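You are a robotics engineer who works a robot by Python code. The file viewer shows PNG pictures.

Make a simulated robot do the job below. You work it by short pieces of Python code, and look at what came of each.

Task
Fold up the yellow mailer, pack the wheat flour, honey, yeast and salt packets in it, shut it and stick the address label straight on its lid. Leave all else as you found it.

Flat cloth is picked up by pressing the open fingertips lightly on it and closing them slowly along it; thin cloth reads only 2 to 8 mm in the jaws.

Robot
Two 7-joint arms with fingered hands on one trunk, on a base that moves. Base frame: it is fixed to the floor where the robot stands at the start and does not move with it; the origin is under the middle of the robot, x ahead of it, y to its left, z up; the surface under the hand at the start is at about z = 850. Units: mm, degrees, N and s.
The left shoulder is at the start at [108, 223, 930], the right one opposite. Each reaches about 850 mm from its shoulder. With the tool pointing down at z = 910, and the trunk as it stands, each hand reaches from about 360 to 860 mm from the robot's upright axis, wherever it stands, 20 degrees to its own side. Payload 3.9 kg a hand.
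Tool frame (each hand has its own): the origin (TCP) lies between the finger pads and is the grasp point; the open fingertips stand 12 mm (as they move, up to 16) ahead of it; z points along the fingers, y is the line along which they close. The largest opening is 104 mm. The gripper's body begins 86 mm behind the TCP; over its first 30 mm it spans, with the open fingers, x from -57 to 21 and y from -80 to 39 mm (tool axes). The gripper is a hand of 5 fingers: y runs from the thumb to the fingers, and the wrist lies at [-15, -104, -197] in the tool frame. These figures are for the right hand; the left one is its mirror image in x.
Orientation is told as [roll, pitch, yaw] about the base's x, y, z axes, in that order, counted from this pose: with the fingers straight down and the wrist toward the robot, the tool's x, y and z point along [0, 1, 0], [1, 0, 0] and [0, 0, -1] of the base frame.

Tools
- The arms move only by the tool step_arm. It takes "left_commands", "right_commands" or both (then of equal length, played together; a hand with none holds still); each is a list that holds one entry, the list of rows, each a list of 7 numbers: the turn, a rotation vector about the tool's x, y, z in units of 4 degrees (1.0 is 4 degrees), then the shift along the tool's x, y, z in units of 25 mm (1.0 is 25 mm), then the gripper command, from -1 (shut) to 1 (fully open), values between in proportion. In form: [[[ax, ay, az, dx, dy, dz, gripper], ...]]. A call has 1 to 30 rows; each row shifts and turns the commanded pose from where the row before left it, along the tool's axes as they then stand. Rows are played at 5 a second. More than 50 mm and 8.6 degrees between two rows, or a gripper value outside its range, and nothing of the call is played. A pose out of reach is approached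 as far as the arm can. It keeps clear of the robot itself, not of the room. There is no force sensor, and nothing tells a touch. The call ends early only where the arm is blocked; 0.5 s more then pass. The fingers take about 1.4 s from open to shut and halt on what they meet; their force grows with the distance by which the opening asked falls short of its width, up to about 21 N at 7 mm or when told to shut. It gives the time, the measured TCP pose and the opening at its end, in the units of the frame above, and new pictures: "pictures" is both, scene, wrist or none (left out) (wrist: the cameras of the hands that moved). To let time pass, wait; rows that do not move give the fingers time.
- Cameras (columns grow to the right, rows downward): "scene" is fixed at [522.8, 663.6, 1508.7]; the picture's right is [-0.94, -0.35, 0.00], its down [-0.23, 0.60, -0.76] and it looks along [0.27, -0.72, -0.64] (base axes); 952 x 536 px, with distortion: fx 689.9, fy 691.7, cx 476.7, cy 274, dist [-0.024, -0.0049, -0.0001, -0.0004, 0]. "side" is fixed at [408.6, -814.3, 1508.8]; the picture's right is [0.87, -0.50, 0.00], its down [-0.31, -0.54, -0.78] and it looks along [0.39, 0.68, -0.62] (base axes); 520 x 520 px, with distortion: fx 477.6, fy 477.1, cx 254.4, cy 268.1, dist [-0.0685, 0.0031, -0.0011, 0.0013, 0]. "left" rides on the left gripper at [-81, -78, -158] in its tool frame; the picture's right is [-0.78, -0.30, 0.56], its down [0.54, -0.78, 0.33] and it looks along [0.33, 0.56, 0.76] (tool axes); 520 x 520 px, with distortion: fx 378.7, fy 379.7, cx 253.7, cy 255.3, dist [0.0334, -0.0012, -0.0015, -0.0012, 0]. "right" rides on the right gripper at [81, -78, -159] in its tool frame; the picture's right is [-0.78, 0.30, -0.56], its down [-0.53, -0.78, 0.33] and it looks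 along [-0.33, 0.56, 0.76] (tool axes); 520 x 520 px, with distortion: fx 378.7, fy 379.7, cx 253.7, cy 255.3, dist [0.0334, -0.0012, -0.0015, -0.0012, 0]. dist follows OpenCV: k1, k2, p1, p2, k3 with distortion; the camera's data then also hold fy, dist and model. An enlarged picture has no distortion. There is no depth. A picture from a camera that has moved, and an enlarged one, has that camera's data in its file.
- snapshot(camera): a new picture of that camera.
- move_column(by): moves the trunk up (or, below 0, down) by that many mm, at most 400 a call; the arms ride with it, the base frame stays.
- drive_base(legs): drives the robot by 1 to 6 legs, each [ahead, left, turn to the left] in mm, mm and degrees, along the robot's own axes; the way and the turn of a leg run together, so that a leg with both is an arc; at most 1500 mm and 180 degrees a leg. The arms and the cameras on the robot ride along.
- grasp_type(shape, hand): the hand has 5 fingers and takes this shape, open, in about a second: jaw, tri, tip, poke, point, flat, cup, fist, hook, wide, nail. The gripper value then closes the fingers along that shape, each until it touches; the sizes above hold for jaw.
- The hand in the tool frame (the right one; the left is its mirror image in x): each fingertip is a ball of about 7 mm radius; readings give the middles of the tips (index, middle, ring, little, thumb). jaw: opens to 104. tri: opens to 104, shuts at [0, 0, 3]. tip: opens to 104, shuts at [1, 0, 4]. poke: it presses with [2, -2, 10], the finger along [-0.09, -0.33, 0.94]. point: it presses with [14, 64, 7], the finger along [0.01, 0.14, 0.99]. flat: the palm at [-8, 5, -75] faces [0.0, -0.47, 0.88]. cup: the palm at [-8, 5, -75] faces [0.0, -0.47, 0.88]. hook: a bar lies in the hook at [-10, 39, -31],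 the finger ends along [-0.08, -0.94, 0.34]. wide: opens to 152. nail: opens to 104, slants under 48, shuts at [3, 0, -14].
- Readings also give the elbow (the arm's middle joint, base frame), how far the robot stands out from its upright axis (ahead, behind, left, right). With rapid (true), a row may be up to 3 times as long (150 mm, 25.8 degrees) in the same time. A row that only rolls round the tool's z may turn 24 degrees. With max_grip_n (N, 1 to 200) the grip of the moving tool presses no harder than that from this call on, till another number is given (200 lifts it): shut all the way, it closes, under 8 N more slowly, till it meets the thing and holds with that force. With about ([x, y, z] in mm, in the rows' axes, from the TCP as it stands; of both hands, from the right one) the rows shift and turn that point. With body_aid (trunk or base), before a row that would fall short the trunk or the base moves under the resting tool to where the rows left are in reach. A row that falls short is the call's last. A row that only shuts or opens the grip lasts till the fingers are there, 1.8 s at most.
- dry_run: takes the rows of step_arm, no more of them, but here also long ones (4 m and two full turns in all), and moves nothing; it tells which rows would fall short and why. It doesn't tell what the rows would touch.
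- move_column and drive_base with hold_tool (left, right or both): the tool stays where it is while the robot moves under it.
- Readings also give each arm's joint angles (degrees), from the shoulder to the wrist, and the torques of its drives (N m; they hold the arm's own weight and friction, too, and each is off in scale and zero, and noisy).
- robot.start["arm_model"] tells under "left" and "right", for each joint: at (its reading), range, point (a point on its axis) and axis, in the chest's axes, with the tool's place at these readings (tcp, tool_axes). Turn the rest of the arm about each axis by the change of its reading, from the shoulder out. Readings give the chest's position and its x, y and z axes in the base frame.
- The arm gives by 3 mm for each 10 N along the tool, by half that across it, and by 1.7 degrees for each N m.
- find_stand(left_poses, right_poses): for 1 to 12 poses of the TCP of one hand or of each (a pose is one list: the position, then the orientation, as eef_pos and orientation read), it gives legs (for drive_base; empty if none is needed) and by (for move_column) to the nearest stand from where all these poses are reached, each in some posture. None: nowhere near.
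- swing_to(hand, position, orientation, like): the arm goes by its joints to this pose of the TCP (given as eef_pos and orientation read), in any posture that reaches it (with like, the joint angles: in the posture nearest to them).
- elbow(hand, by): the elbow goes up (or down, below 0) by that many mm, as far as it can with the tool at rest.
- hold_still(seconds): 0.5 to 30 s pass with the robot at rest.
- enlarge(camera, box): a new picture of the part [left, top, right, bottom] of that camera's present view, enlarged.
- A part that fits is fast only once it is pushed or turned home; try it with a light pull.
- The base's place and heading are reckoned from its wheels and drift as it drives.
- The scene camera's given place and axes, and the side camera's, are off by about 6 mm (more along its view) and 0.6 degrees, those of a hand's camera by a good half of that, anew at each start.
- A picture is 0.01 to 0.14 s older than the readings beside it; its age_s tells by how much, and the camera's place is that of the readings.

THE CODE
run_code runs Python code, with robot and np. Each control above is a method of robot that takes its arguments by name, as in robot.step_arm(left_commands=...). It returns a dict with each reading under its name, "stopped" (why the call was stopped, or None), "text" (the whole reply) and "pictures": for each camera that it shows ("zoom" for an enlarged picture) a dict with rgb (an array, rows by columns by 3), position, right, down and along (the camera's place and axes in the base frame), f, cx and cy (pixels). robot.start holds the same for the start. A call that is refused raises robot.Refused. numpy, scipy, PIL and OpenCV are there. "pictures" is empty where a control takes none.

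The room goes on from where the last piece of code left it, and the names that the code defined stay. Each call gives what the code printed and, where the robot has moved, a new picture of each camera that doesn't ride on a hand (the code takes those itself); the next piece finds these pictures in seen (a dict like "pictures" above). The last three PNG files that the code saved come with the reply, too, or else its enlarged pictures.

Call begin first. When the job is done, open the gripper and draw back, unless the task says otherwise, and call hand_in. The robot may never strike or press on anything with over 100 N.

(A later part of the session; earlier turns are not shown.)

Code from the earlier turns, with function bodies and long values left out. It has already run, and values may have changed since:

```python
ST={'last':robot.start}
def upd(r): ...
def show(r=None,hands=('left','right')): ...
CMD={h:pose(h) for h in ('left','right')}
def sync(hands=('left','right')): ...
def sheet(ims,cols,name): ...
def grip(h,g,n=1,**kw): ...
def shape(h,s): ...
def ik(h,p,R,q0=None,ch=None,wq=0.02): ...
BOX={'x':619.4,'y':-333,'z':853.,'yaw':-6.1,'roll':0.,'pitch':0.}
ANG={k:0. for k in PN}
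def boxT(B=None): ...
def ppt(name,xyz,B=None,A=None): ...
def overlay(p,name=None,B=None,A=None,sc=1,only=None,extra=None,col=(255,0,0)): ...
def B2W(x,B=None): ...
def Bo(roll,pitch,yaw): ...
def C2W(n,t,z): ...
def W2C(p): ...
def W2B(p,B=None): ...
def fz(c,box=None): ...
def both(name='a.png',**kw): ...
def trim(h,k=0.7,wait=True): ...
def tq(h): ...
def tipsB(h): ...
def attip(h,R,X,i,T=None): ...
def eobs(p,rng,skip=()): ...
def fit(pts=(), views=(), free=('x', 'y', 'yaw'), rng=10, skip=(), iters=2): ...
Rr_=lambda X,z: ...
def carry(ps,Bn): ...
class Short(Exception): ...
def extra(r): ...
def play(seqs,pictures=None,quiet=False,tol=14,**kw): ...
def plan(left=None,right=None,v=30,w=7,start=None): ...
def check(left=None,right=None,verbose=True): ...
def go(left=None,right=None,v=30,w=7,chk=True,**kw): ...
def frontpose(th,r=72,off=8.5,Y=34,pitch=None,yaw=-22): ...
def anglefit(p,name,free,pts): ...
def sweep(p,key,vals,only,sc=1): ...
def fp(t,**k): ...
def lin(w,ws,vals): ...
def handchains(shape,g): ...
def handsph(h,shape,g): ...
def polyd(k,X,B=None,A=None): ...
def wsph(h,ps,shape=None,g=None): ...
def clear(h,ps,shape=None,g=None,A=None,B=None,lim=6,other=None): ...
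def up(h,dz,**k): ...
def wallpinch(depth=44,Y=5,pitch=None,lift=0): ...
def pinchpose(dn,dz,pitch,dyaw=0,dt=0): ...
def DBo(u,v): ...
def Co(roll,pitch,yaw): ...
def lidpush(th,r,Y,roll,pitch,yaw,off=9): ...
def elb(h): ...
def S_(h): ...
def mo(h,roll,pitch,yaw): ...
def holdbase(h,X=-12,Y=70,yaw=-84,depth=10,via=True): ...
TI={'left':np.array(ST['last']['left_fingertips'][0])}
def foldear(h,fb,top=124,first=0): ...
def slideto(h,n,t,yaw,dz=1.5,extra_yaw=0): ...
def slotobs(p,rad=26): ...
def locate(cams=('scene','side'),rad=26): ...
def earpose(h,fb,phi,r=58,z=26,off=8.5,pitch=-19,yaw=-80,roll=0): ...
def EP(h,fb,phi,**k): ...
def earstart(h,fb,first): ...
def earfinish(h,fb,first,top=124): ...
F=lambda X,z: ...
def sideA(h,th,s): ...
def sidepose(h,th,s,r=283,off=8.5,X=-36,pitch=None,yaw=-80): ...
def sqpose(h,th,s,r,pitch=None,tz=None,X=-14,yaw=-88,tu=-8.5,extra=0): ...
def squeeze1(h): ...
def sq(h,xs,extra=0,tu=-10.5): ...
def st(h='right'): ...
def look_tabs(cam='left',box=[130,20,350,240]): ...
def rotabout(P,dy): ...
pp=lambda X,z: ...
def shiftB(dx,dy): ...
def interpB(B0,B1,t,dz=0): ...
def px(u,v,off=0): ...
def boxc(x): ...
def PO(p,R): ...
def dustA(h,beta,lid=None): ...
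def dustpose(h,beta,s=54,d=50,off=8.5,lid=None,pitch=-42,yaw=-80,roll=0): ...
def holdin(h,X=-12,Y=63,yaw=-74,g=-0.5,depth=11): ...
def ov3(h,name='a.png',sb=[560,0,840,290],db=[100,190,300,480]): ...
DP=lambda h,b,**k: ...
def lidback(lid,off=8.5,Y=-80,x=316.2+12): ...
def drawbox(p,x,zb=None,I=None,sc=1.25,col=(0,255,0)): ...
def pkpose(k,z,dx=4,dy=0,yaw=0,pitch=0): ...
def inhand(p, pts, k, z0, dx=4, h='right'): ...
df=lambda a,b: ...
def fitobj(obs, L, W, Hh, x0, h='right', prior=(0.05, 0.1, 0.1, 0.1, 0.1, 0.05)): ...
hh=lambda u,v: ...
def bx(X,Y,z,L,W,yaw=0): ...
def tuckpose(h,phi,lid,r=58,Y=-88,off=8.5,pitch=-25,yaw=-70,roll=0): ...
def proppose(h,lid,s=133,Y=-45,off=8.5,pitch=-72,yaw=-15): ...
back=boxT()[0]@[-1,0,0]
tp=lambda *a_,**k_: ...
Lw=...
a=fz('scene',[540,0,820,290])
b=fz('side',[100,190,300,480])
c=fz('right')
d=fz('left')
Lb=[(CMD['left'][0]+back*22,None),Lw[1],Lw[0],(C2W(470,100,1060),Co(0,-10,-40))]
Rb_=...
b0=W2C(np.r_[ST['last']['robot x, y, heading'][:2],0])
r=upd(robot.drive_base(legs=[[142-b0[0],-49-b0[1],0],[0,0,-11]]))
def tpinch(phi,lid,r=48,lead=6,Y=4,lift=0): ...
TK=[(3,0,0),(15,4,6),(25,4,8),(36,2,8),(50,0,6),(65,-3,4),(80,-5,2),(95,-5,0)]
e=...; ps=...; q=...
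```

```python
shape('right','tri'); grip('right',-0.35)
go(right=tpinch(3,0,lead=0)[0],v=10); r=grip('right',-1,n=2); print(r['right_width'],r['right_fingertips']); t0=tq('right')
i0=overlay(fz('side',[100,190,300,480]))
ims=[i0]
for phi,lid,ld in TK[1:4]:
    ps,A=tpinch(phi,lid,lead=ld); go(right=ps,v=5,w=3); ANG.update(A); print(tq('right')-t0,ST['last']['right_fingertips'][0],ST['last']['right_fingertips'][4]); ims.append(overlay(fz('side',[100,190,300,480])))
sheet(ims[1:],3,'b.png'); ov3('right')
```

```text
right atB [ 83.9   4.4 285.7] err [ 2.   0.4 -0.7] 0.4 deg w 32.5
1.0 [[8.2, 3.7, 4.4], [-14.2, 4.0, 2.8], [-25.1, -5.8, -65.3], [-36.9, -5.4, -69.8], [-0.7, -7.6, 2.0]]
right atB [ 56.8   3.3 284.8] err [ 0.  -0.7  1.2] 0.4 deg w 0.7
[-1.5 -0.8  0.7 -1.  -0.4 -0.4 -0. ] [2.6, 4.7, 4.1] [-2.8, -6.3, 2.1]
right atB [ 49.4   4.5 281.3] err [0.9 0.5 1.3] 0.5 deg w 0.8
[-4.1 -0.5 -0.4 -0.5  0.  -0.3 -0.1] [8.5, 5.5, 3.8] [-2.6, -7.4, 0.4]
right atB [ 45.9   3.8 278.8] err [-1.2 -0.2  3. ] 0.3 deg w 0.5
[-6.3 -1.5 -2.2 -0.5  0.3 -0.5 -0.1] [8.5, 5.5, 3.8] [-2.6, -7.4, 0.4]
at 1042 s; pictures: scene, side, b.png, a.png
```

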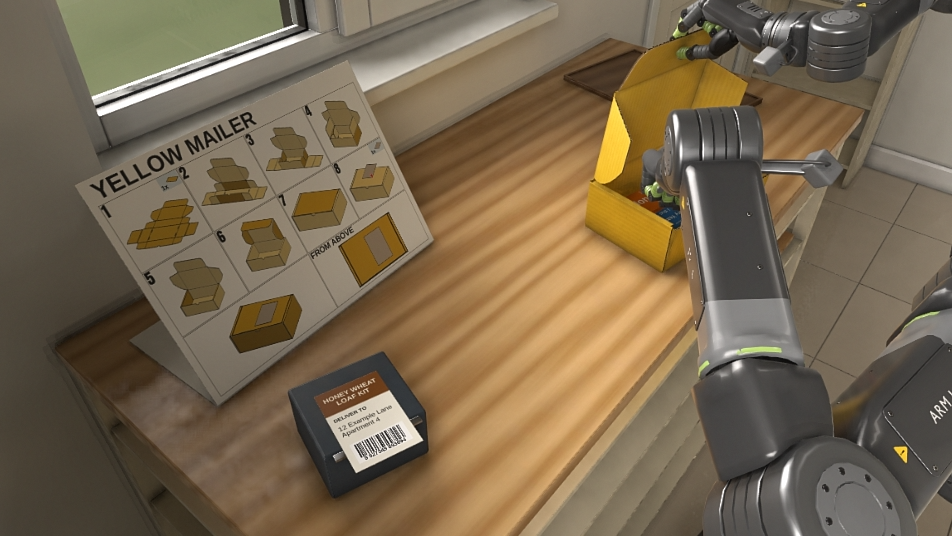

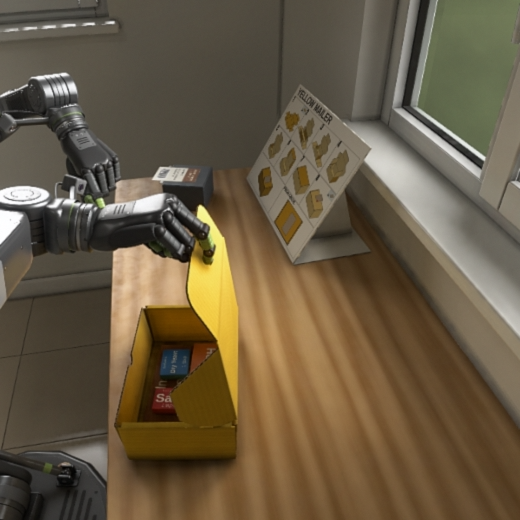

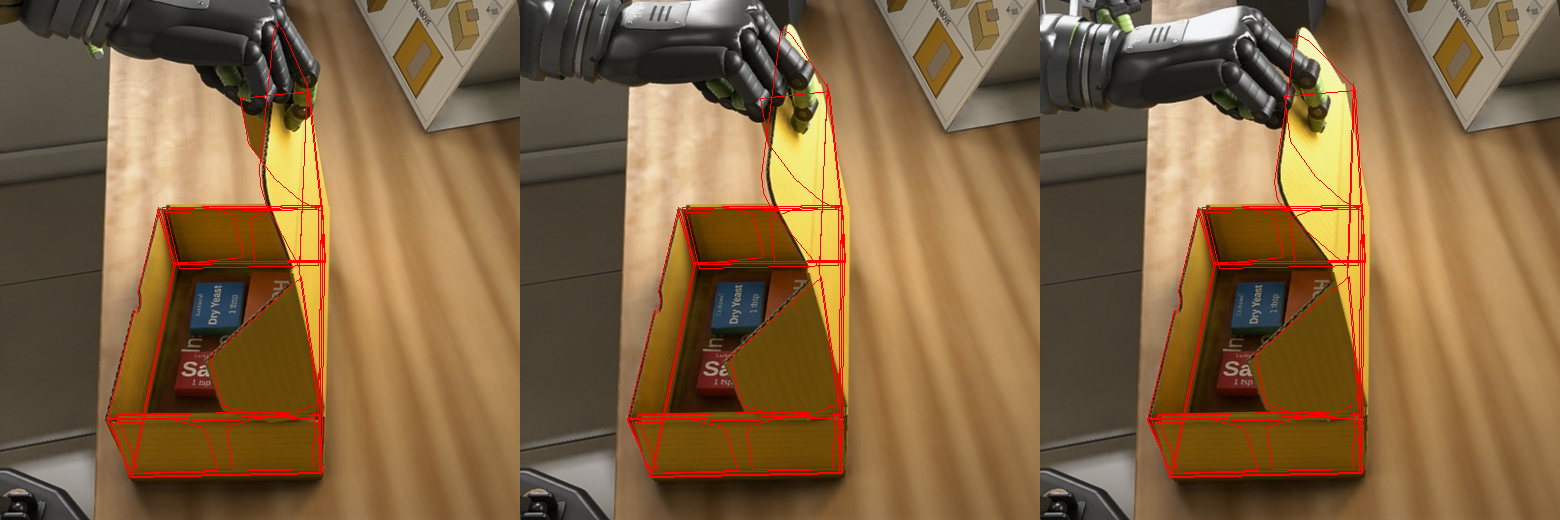

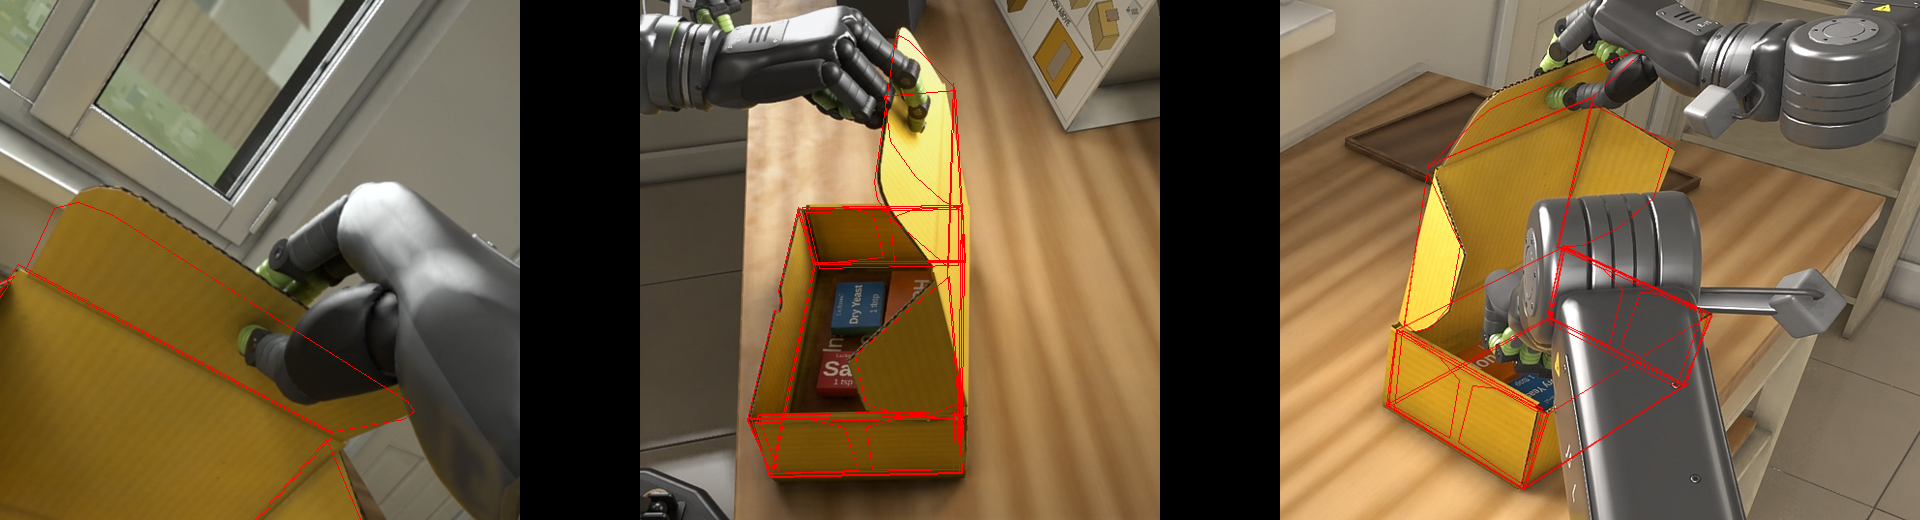

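```python
ims=[]
for phi,lid,ld in [(50,0,6),(65,-2,4),(80,-3,2),(95,-3,0)]:
    ps,A=tpinch(phi,lid,lead=ld); go(right=ps,v=5,w=3); ANG.update(A); print(tq('right')-t0,ST['last']['right_fingertips'][0],ST['last']['right_fingertips'][4]); ims.append(overlay(fz('side',[100,190,300,480])))
sheet(ims[:3],3,'b.png'); ov3('right')
```

```text
right atB [ 41.9   2.3 274.6] err [-2.9 -1.7  6.1] 0.7 deg w 1.0
[-8.9 -2.6 -3.9  0.7  1.3  0.2 -0.2] [10.0, 4.8, 5.0] [-2.6, -7.4, 0.4]
right atB [ 41.2   2.9 265.8] err [-2.4 -1.1  7. ] 0.8 deg w 0.0
[-8.9 -2.6 -3.7  1.   1.4  0.4 -0.1] [7.6, 5.6, 4.1] [-2.1, -6.1, 0.9]
right atB [ 39.7   3.  251.1] err [-2.3 -1.   4. ] 0.5 deg w 0.0
[-6.1 -2.4 -2.4  1.5  0.7  0.1 -0.1] [8.1, 5.1, 4.7] [-0.9, -6.9, 1.9]
right atB [ 39.9   2.7 238.2] err [-0.5 -1.3  4.3] 0.4 deg w 0.0
[-6.1 -1.7 -2.6  2.3  0.8  0.1 -0.1] [6.5, 4.5, 3.8] [-0.9, -6.9, 1.9]
at 1048 s; pictures: scene, side, b.png, a.png
```

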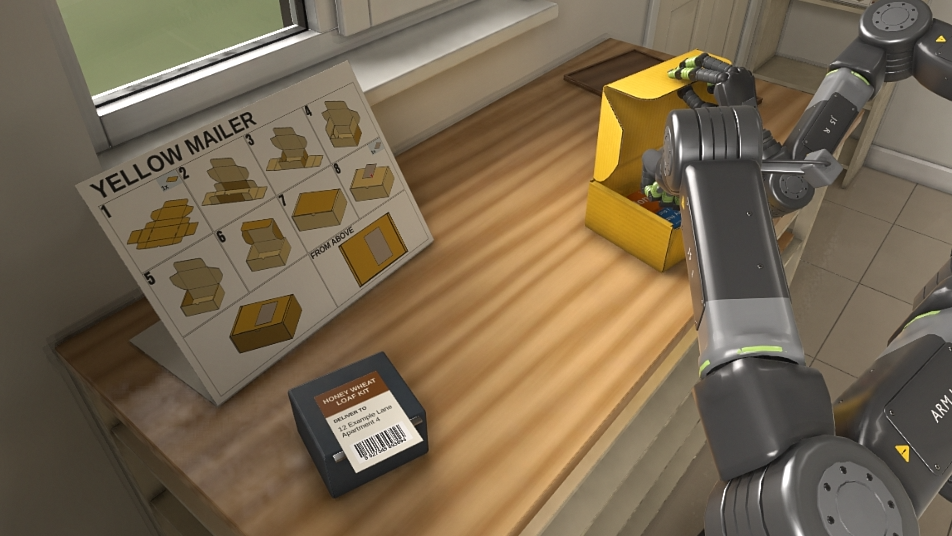

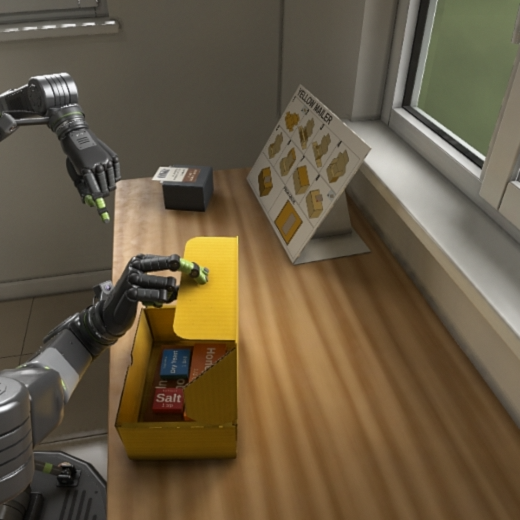

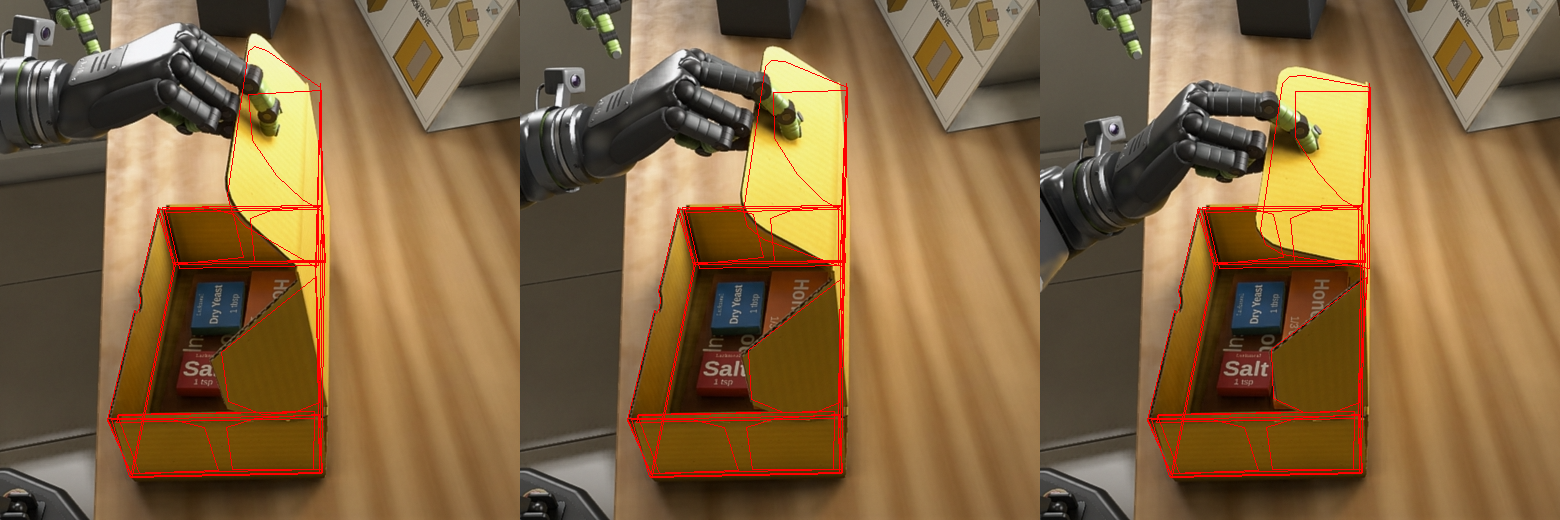

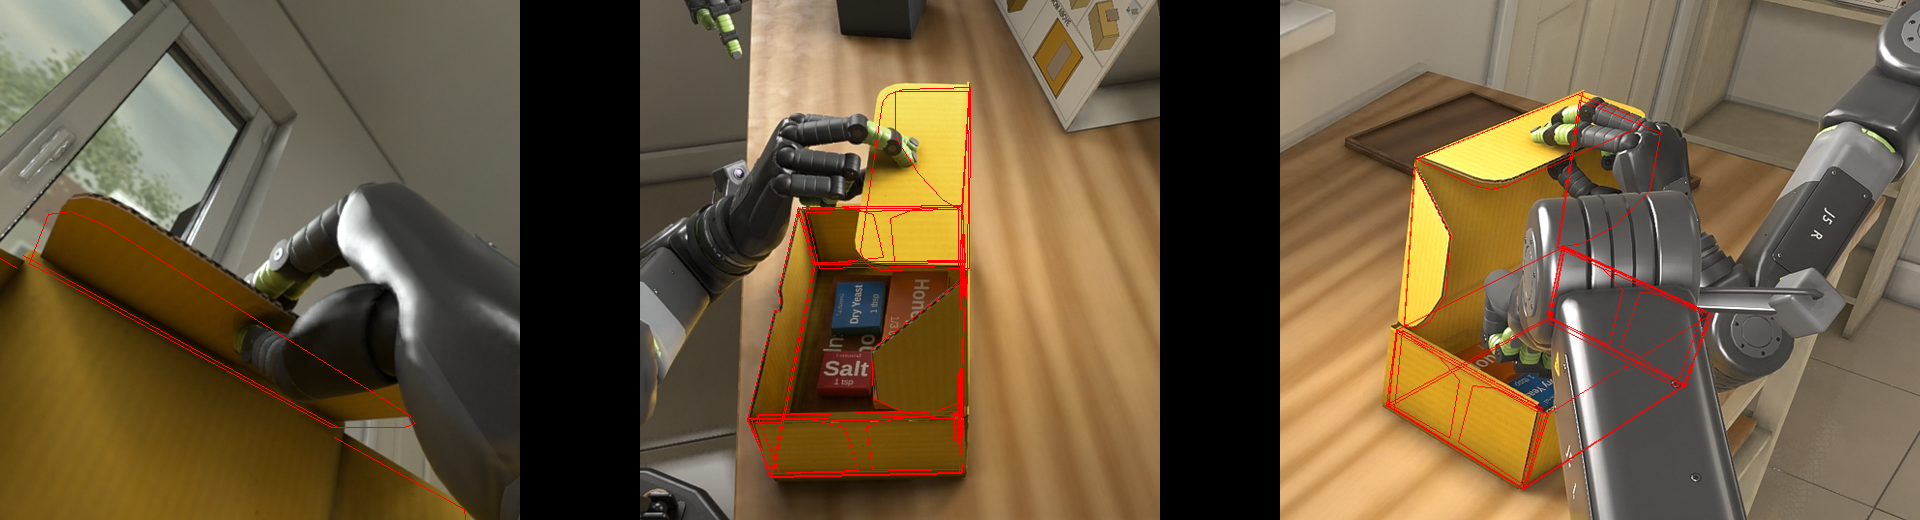

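```python
go(right=[tpinch(80,-2,lead=0)[0],tpinch(68,-1,lead=0)[0],tpinch(58,0,lead=0)[0]],v=5,w=3); print(tq('right')-t0)
grip('right',-0.4); ANG.update(tuck=56,lid=0)
ps=tpinch(58,0,lead=0,lift=62)[0]; print(ik('right',*ps))
go(right=ps,v=10)
ov3('right')
```

```text
right atB [ 41.2   3.1 264.3] err [ 0.6 -0.9  1.3] 0.3 deg w 0.0
[-3.9 -2.7 -0.1  1.4 -0.4 -0.   0. ]
(array([ 110.5,   17.7,  -93.4,  126.5,   11.3, -107.9,   96.9]), np.float64(0.014684630053637295), np.float64(0.007600445641784036))
right atB [-11.5   4.3 297.8] err [-0.2  0.3  1. ] 0.4 deg w 31.8
at 1055 s; pictures: scene, side, a.png
```

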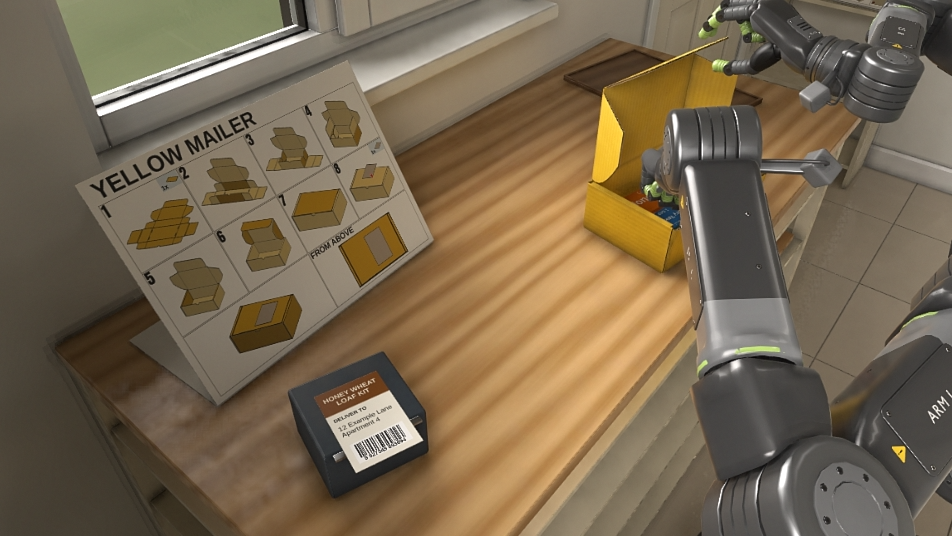

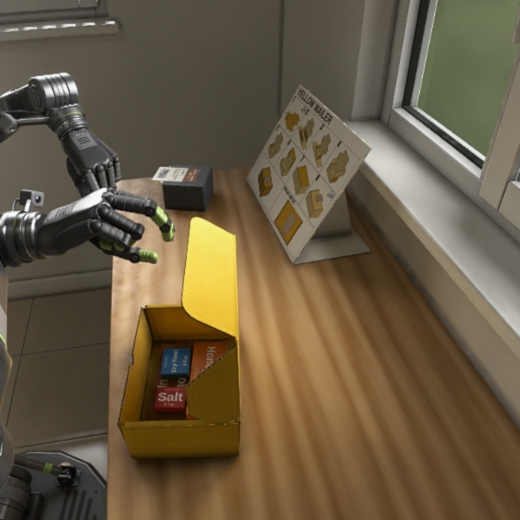

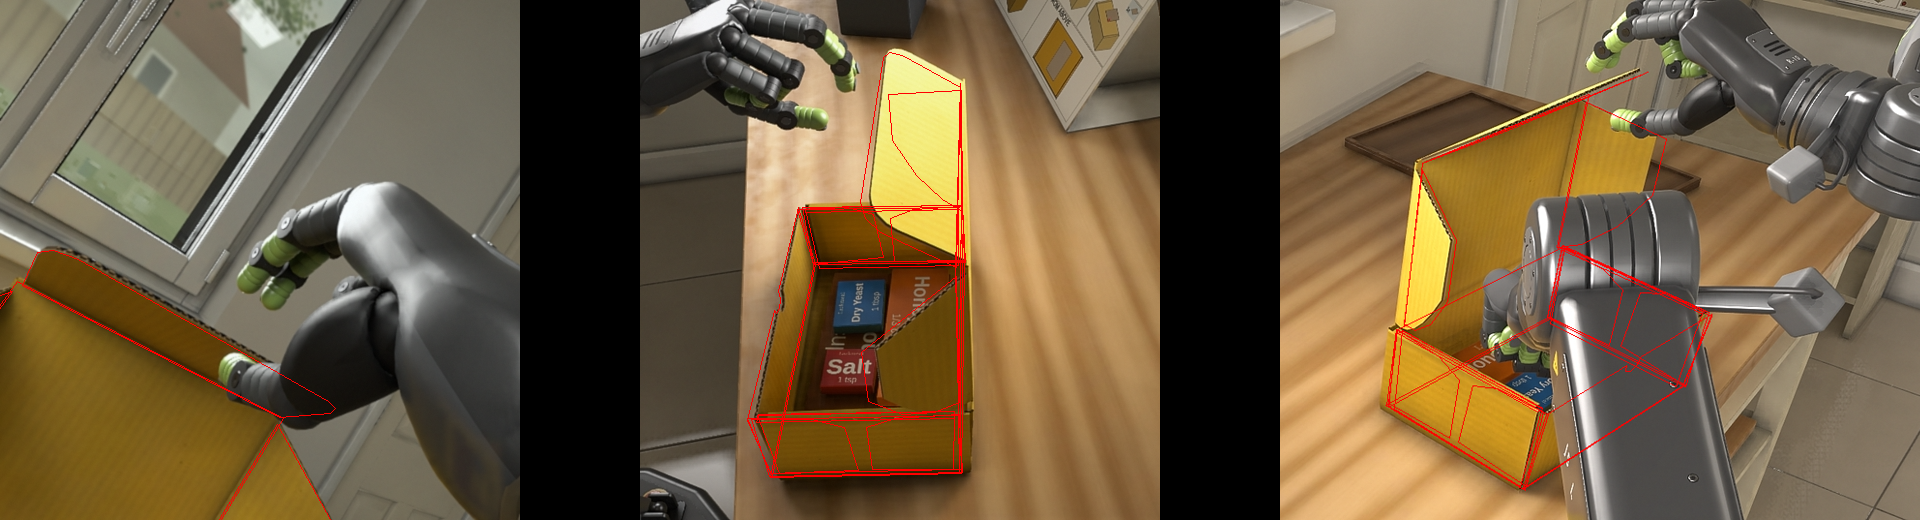

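```python
shiftB(5,0); BOX['yaw']+=1; ANG.update(tuck=54,lid=1)
def dp2(h,beta,lid,off=8.5,s=106,d=50): return dustpose(h,beta,s=s,d=d,off=off,lid=lid,yaw=-80,pitch=-42)
for h in ('left','right'):
    q=None
    for beta,lid,off in ((60,1,45),(60,1,8.5),(93,1,8.5),(93,25,8.5),(93,45,8.5),(93,58,8.5),(93,58,45)):
        ps,A=dp2(h,beta,lid,off); q,e,er=ik(h,*ps,q0=q if q is not None else [60,40,-35,75,118,-70,-65]); print(h,beta,lid,q.round(0),round(e,1),W2B(ps[0]+ps[1]@TI[h]).round(0),clear(h,ps,'point',1,A=A,lim=8))
Rw_=[(B2W([-50,-90,310]),Bo(0,-35,20)),(B2W([-40,-230,240]),mo('right',0,-30,-55))]
print(check(right=Rw_))
```

```text
left 60 1 [ 60.  41. -27.  65. 124. -81. -69.] 0.0 [ 60. 175. 187.] []
left 60 1 [ 56.  40. -25.  75. 121. -77. -63.] 0.0 [ 42. 144. 187.] ['index3-dustL(out) -0']
left 93 1 [ 53.  39. -24.  81. 118. -74. -60.] 0.0 [ 31. 117. 187.] ['index3-dustL(out) -0']
left 93 25 [ 43.  42. -19.  90. 118. -71. -59.] 0.0 [ -8. 117. 157.] ['index3-dustL(out) -0']
left 93 45 [ 35.  41. -16.  94. 117. -71. -62.] 0.0 [-29. 117. 122.] ['index3-dustL(out) -0']
left 93 58 [ 31.  40. -14.  93. 115. -71. -65.] 0.0 [-35. 117.  96.] ['index3-dustL(out) -0']
left 93 58 [ 30.  42. -10.  90. 118. -76. -68.] 0.0 [-36. 154.  95.] []
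right 60 1 [ 63.  39. -29.  60. 124. -84. -71.] 0.0 [  60. -175.  187.] []
right 60 1 [ 58.  39. -26.  71. 122. -79. -65.] 0.0 [  42. -144.  187.] ['index3-dustR(out) -0']
right 93 1 [ 55.  38. -24.  77. 119. -76. -62.] 0.0 [  31. -117.  187.] ['index3-dustR(out) -1']
right 93 25 [ 45.  41. -20.  87. 119. -74. -61.] 0.0 [  -8. -117.  157.] ['index3-dustR(out) -1']
right 93 45 [ 37.  41. -17.  90. 118. -73. -64.] 0.0 [ -29. -117.  122.] ['index3-dustR(out) -1']
right 93 58 [ 33.  39. -15.  90. 116. -74. -67.] 0.0 [ -35. -117.   96.] ['index3-dustR(out) -1']
right 93 58 [ 33.  41. -12.  87. 119. -78. -70.] 0.0 [ -36. -154.   95.] []
True
at 1055 s; pictures: scene, side
```

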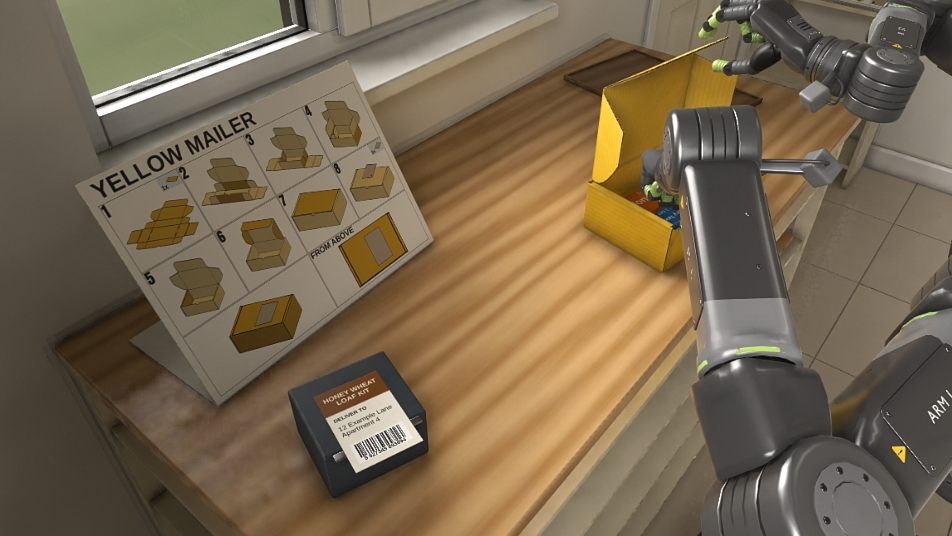

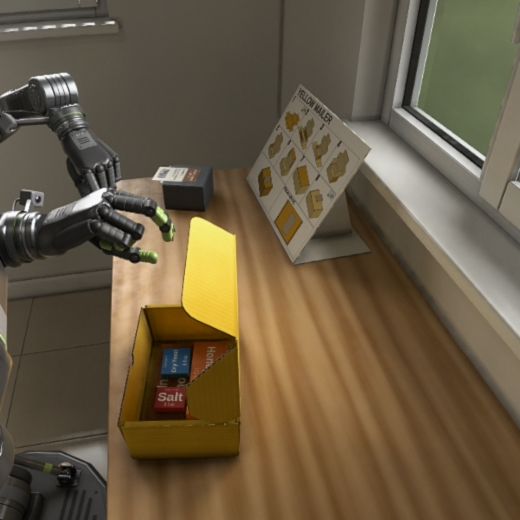

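```python
go(right=Rw_,v=25,w=5); shape('right','point')
sL=dp2('left',62,1,50)[0]; sR=dp2('right',56,1,50)[0]
go(left=[(B2W([-80,260,170]),mo('left',0,-30,-70)),sL],right=[(B2W([0,-250,190]),mo('right',0,-38,-72)),sR],v=25,w=5); trim('left'); trim('right',wait=False)
show(); print(W2C(np.array(ST['last']['left_elbow'])))
a=fz('scene',[540,0,820,290]); b=fz('side',[100,190,300,480]); c=fz('right'); d=fz('left')
sheet([overlay(x) for x in (a,b,c,d)],2,'a.png')
```

```text
right atB [ -39.5 -229.9  240.3] err [0.5 0.1 0.3] 0.3 deg w 31.8
left atB [ 64.9 229.  143.4] err [-0.8  0.3 -0.5] 0.5 deg w 0.0
right atB [  73.4 -229.5  143.2] err [ 0.7  0.5 -1. ] 0.4 deg w 96.2
t 1064.4 stopped: None base [122.0, -95.3, -28.6] chest [117.9, -89.9, 1120.3]
  left [728.6, -159.8, 995.5] [-0.5, -42.3, -107.3] w 0.0 point q [77.2, 53.2, -67.2, 65.8, 154.1, -69.8, -82.2] elb [553.0, 213.1, 1062.7]
  right [522.8, -569.0, 997.8] [0.4, -42.3, 52.0] w 96.2 point q [72.5, 45.8, -53.1, 58.3, 142.9, -77.2, -78.6] elb [135.9, -609.3, 1037.3]
[ 462.7  370.3 1062.7]
at 1064 s; pictures: scene, side, a.png
```

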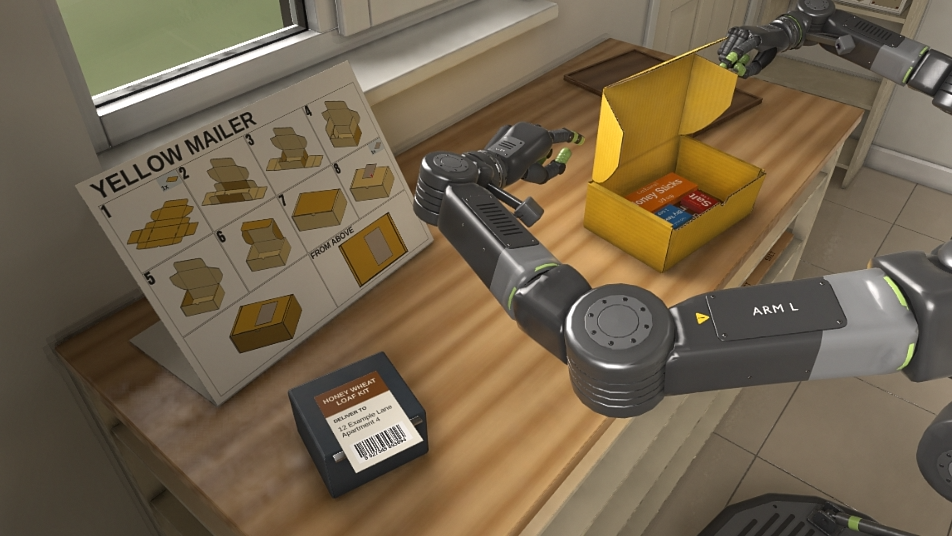

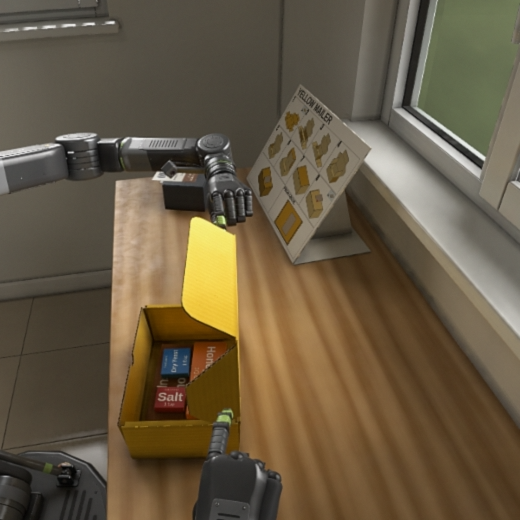

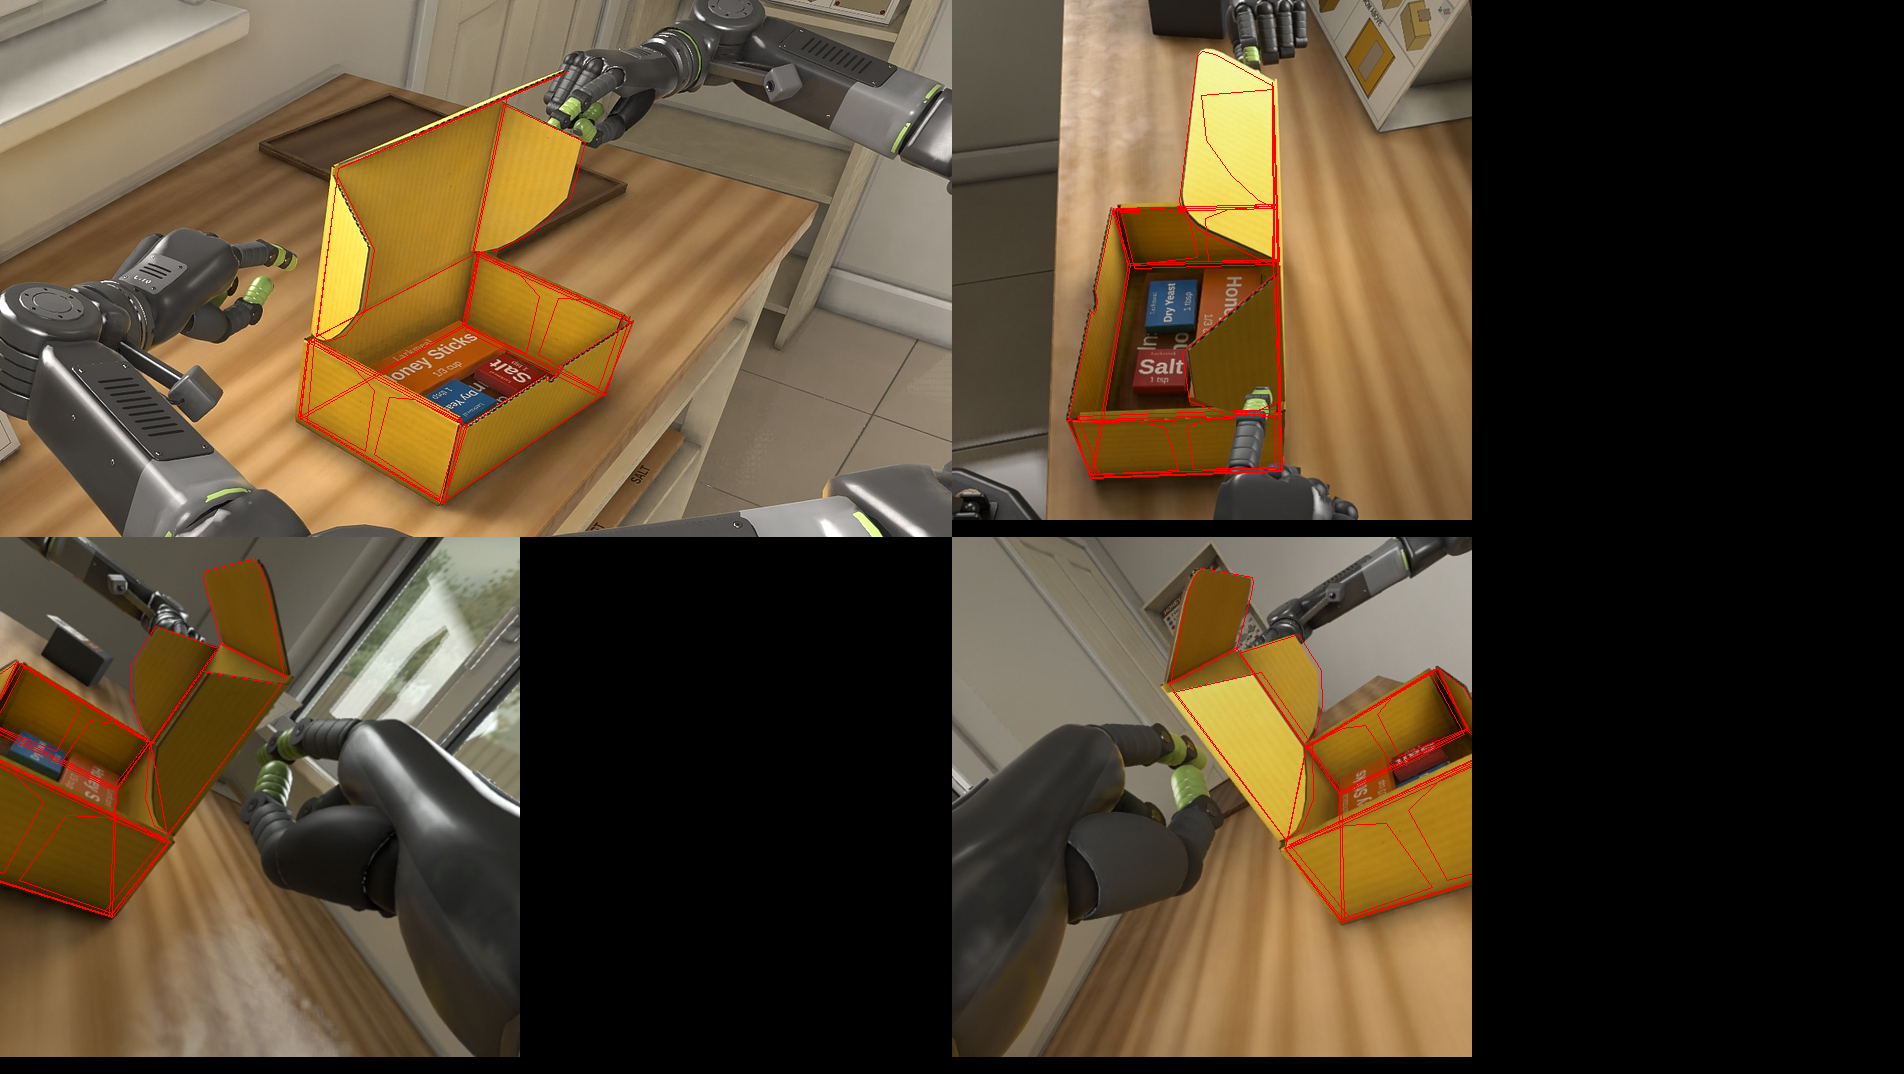

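```python
for h in ('left','right'): TI[h]=np.array(ST['last'][h+'_fingertips'][0])
print(TI); ANG.update(dustL=62,dustR=53)
go(left=dp2('left',62,1,13)[0],right=dp2('right',53,1,13)[0],v=10)
tL,tR=tq('left'),tq('right')
go(left=[dp2('left',b_,1)[0] for b_ in (63,72,82,94)],right=[dp2('right',b_,1)[0] for b_ in (54,65,79,94)],v=5); ANG.update(dustL=93,dustR=93)
print(tq('left')-tL,tq('right')-tR,tipsB('left')[0],tipsB('right')[0])
def four(name='a.png'):
    a=fz('scene',[540,0,820,290]); b=fz('side',[100,190,300,480]); c=fz('right'); d=fz('left')
    sheet([overlay(x) for x in (a,b,c,d)],2,name); return a,b,c,d
_=four()
```

```text
{'left': array([-14. ,  62.7,  -0.6]), 'right': array([13.7, 62.3, -0.3])}
left atB [ 47.3 194.4 145.7] err [-1.4  0.1  1.1] 0.2 deg w 0.0
right atB [  55.3 -200.   143.6] err [ 1.  -0.4 -1.5] 0.2 deg w 96.2
left atB [ 36.4 163.5 143.4] err [ 0.2 -0.8 -1.2] 0.2 deg w 0.0
right atB [  35.1 -165.   144.3] err [-0.9 -0.9 -0.8] 0.3 deg w 96.2
[-0.6 -0.1  0.2  1.1  0.2  0.1  0. ] [-0.2 -1.   0.2  0.2  0.1 -0.1 -0.1] [ 31.  115.2 183.3] [  29.8 -117.2  186.2]
at 1069 s; pictures: scene, side, a.png
```

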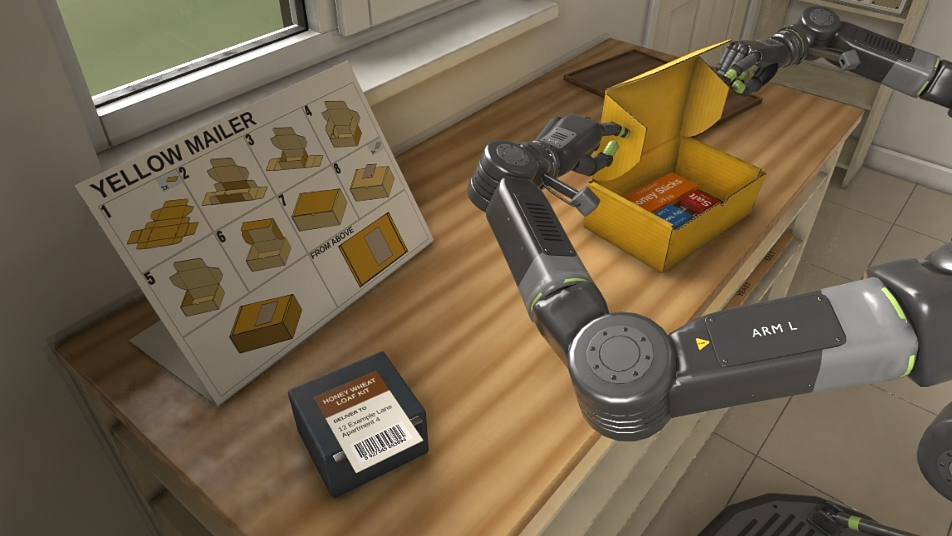

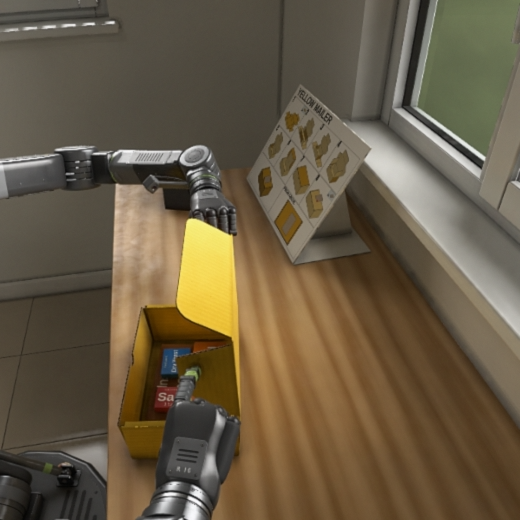

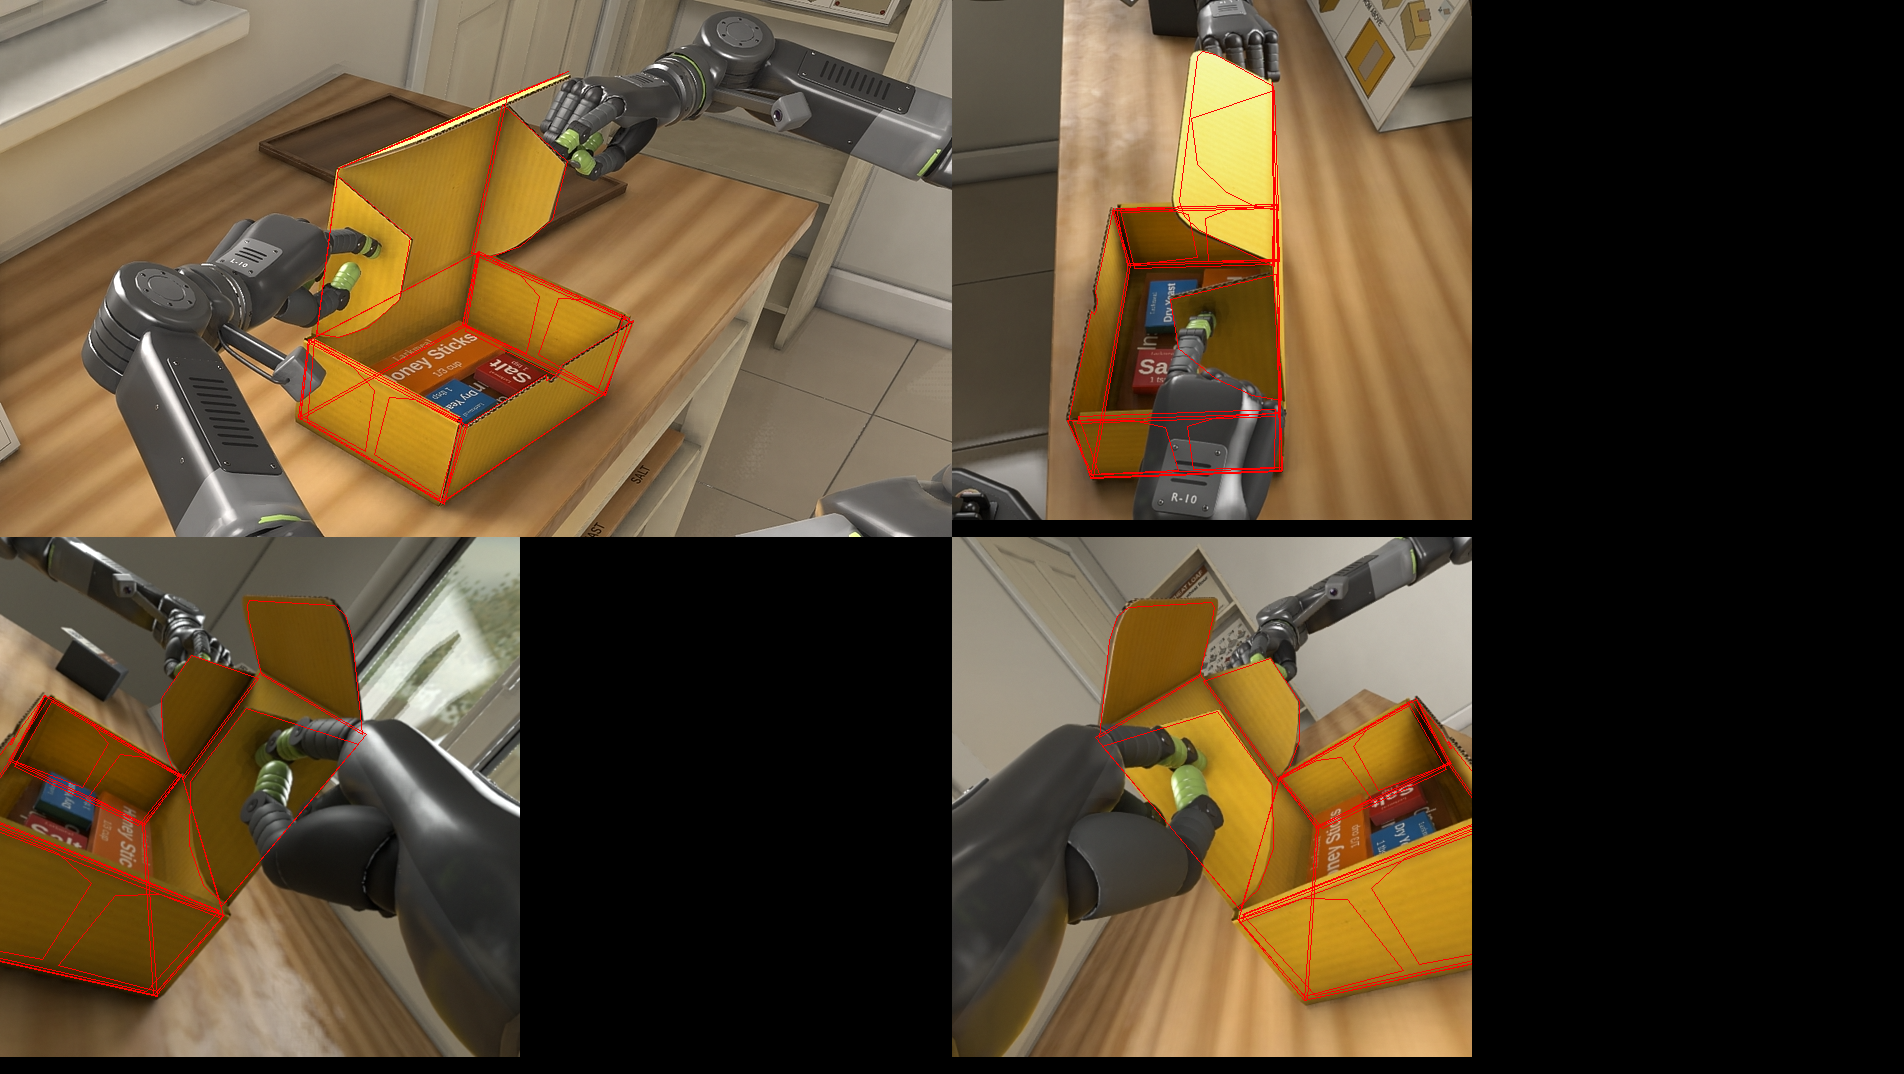

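```python
ls=(6,12,18,24,31)
go(left=[dp2('left',94,l_)[0] for l_ in ls],right=[dp2('right',94,l_)[0] for l_ in ls],v=5); ANG.update(lid=31)
print(tq('left')-tL,tq('right')-tR,tipsB('left')[0],tipsB('right')[0]); _=four()
```

```text
left atB [-10.2 162.9 104.8] err [-0.2 -1.4 -0.4] 0.2 deg w 96.0
right atB [ -11.  -163.7  106.3] err [-0.8  0.5  0.6] 0.3 deg w 96.2
[-1.9  1.5  0.3  0.2 -0.  -0.1  0.1] [-2.5  1.6  0.7 -0.3  0.  -0.2 -0.1] [-16.3 115.1 146.3] [ -16.3 -115.5  148.6]
at 1072 s; pictures: scene, side, a.png
```

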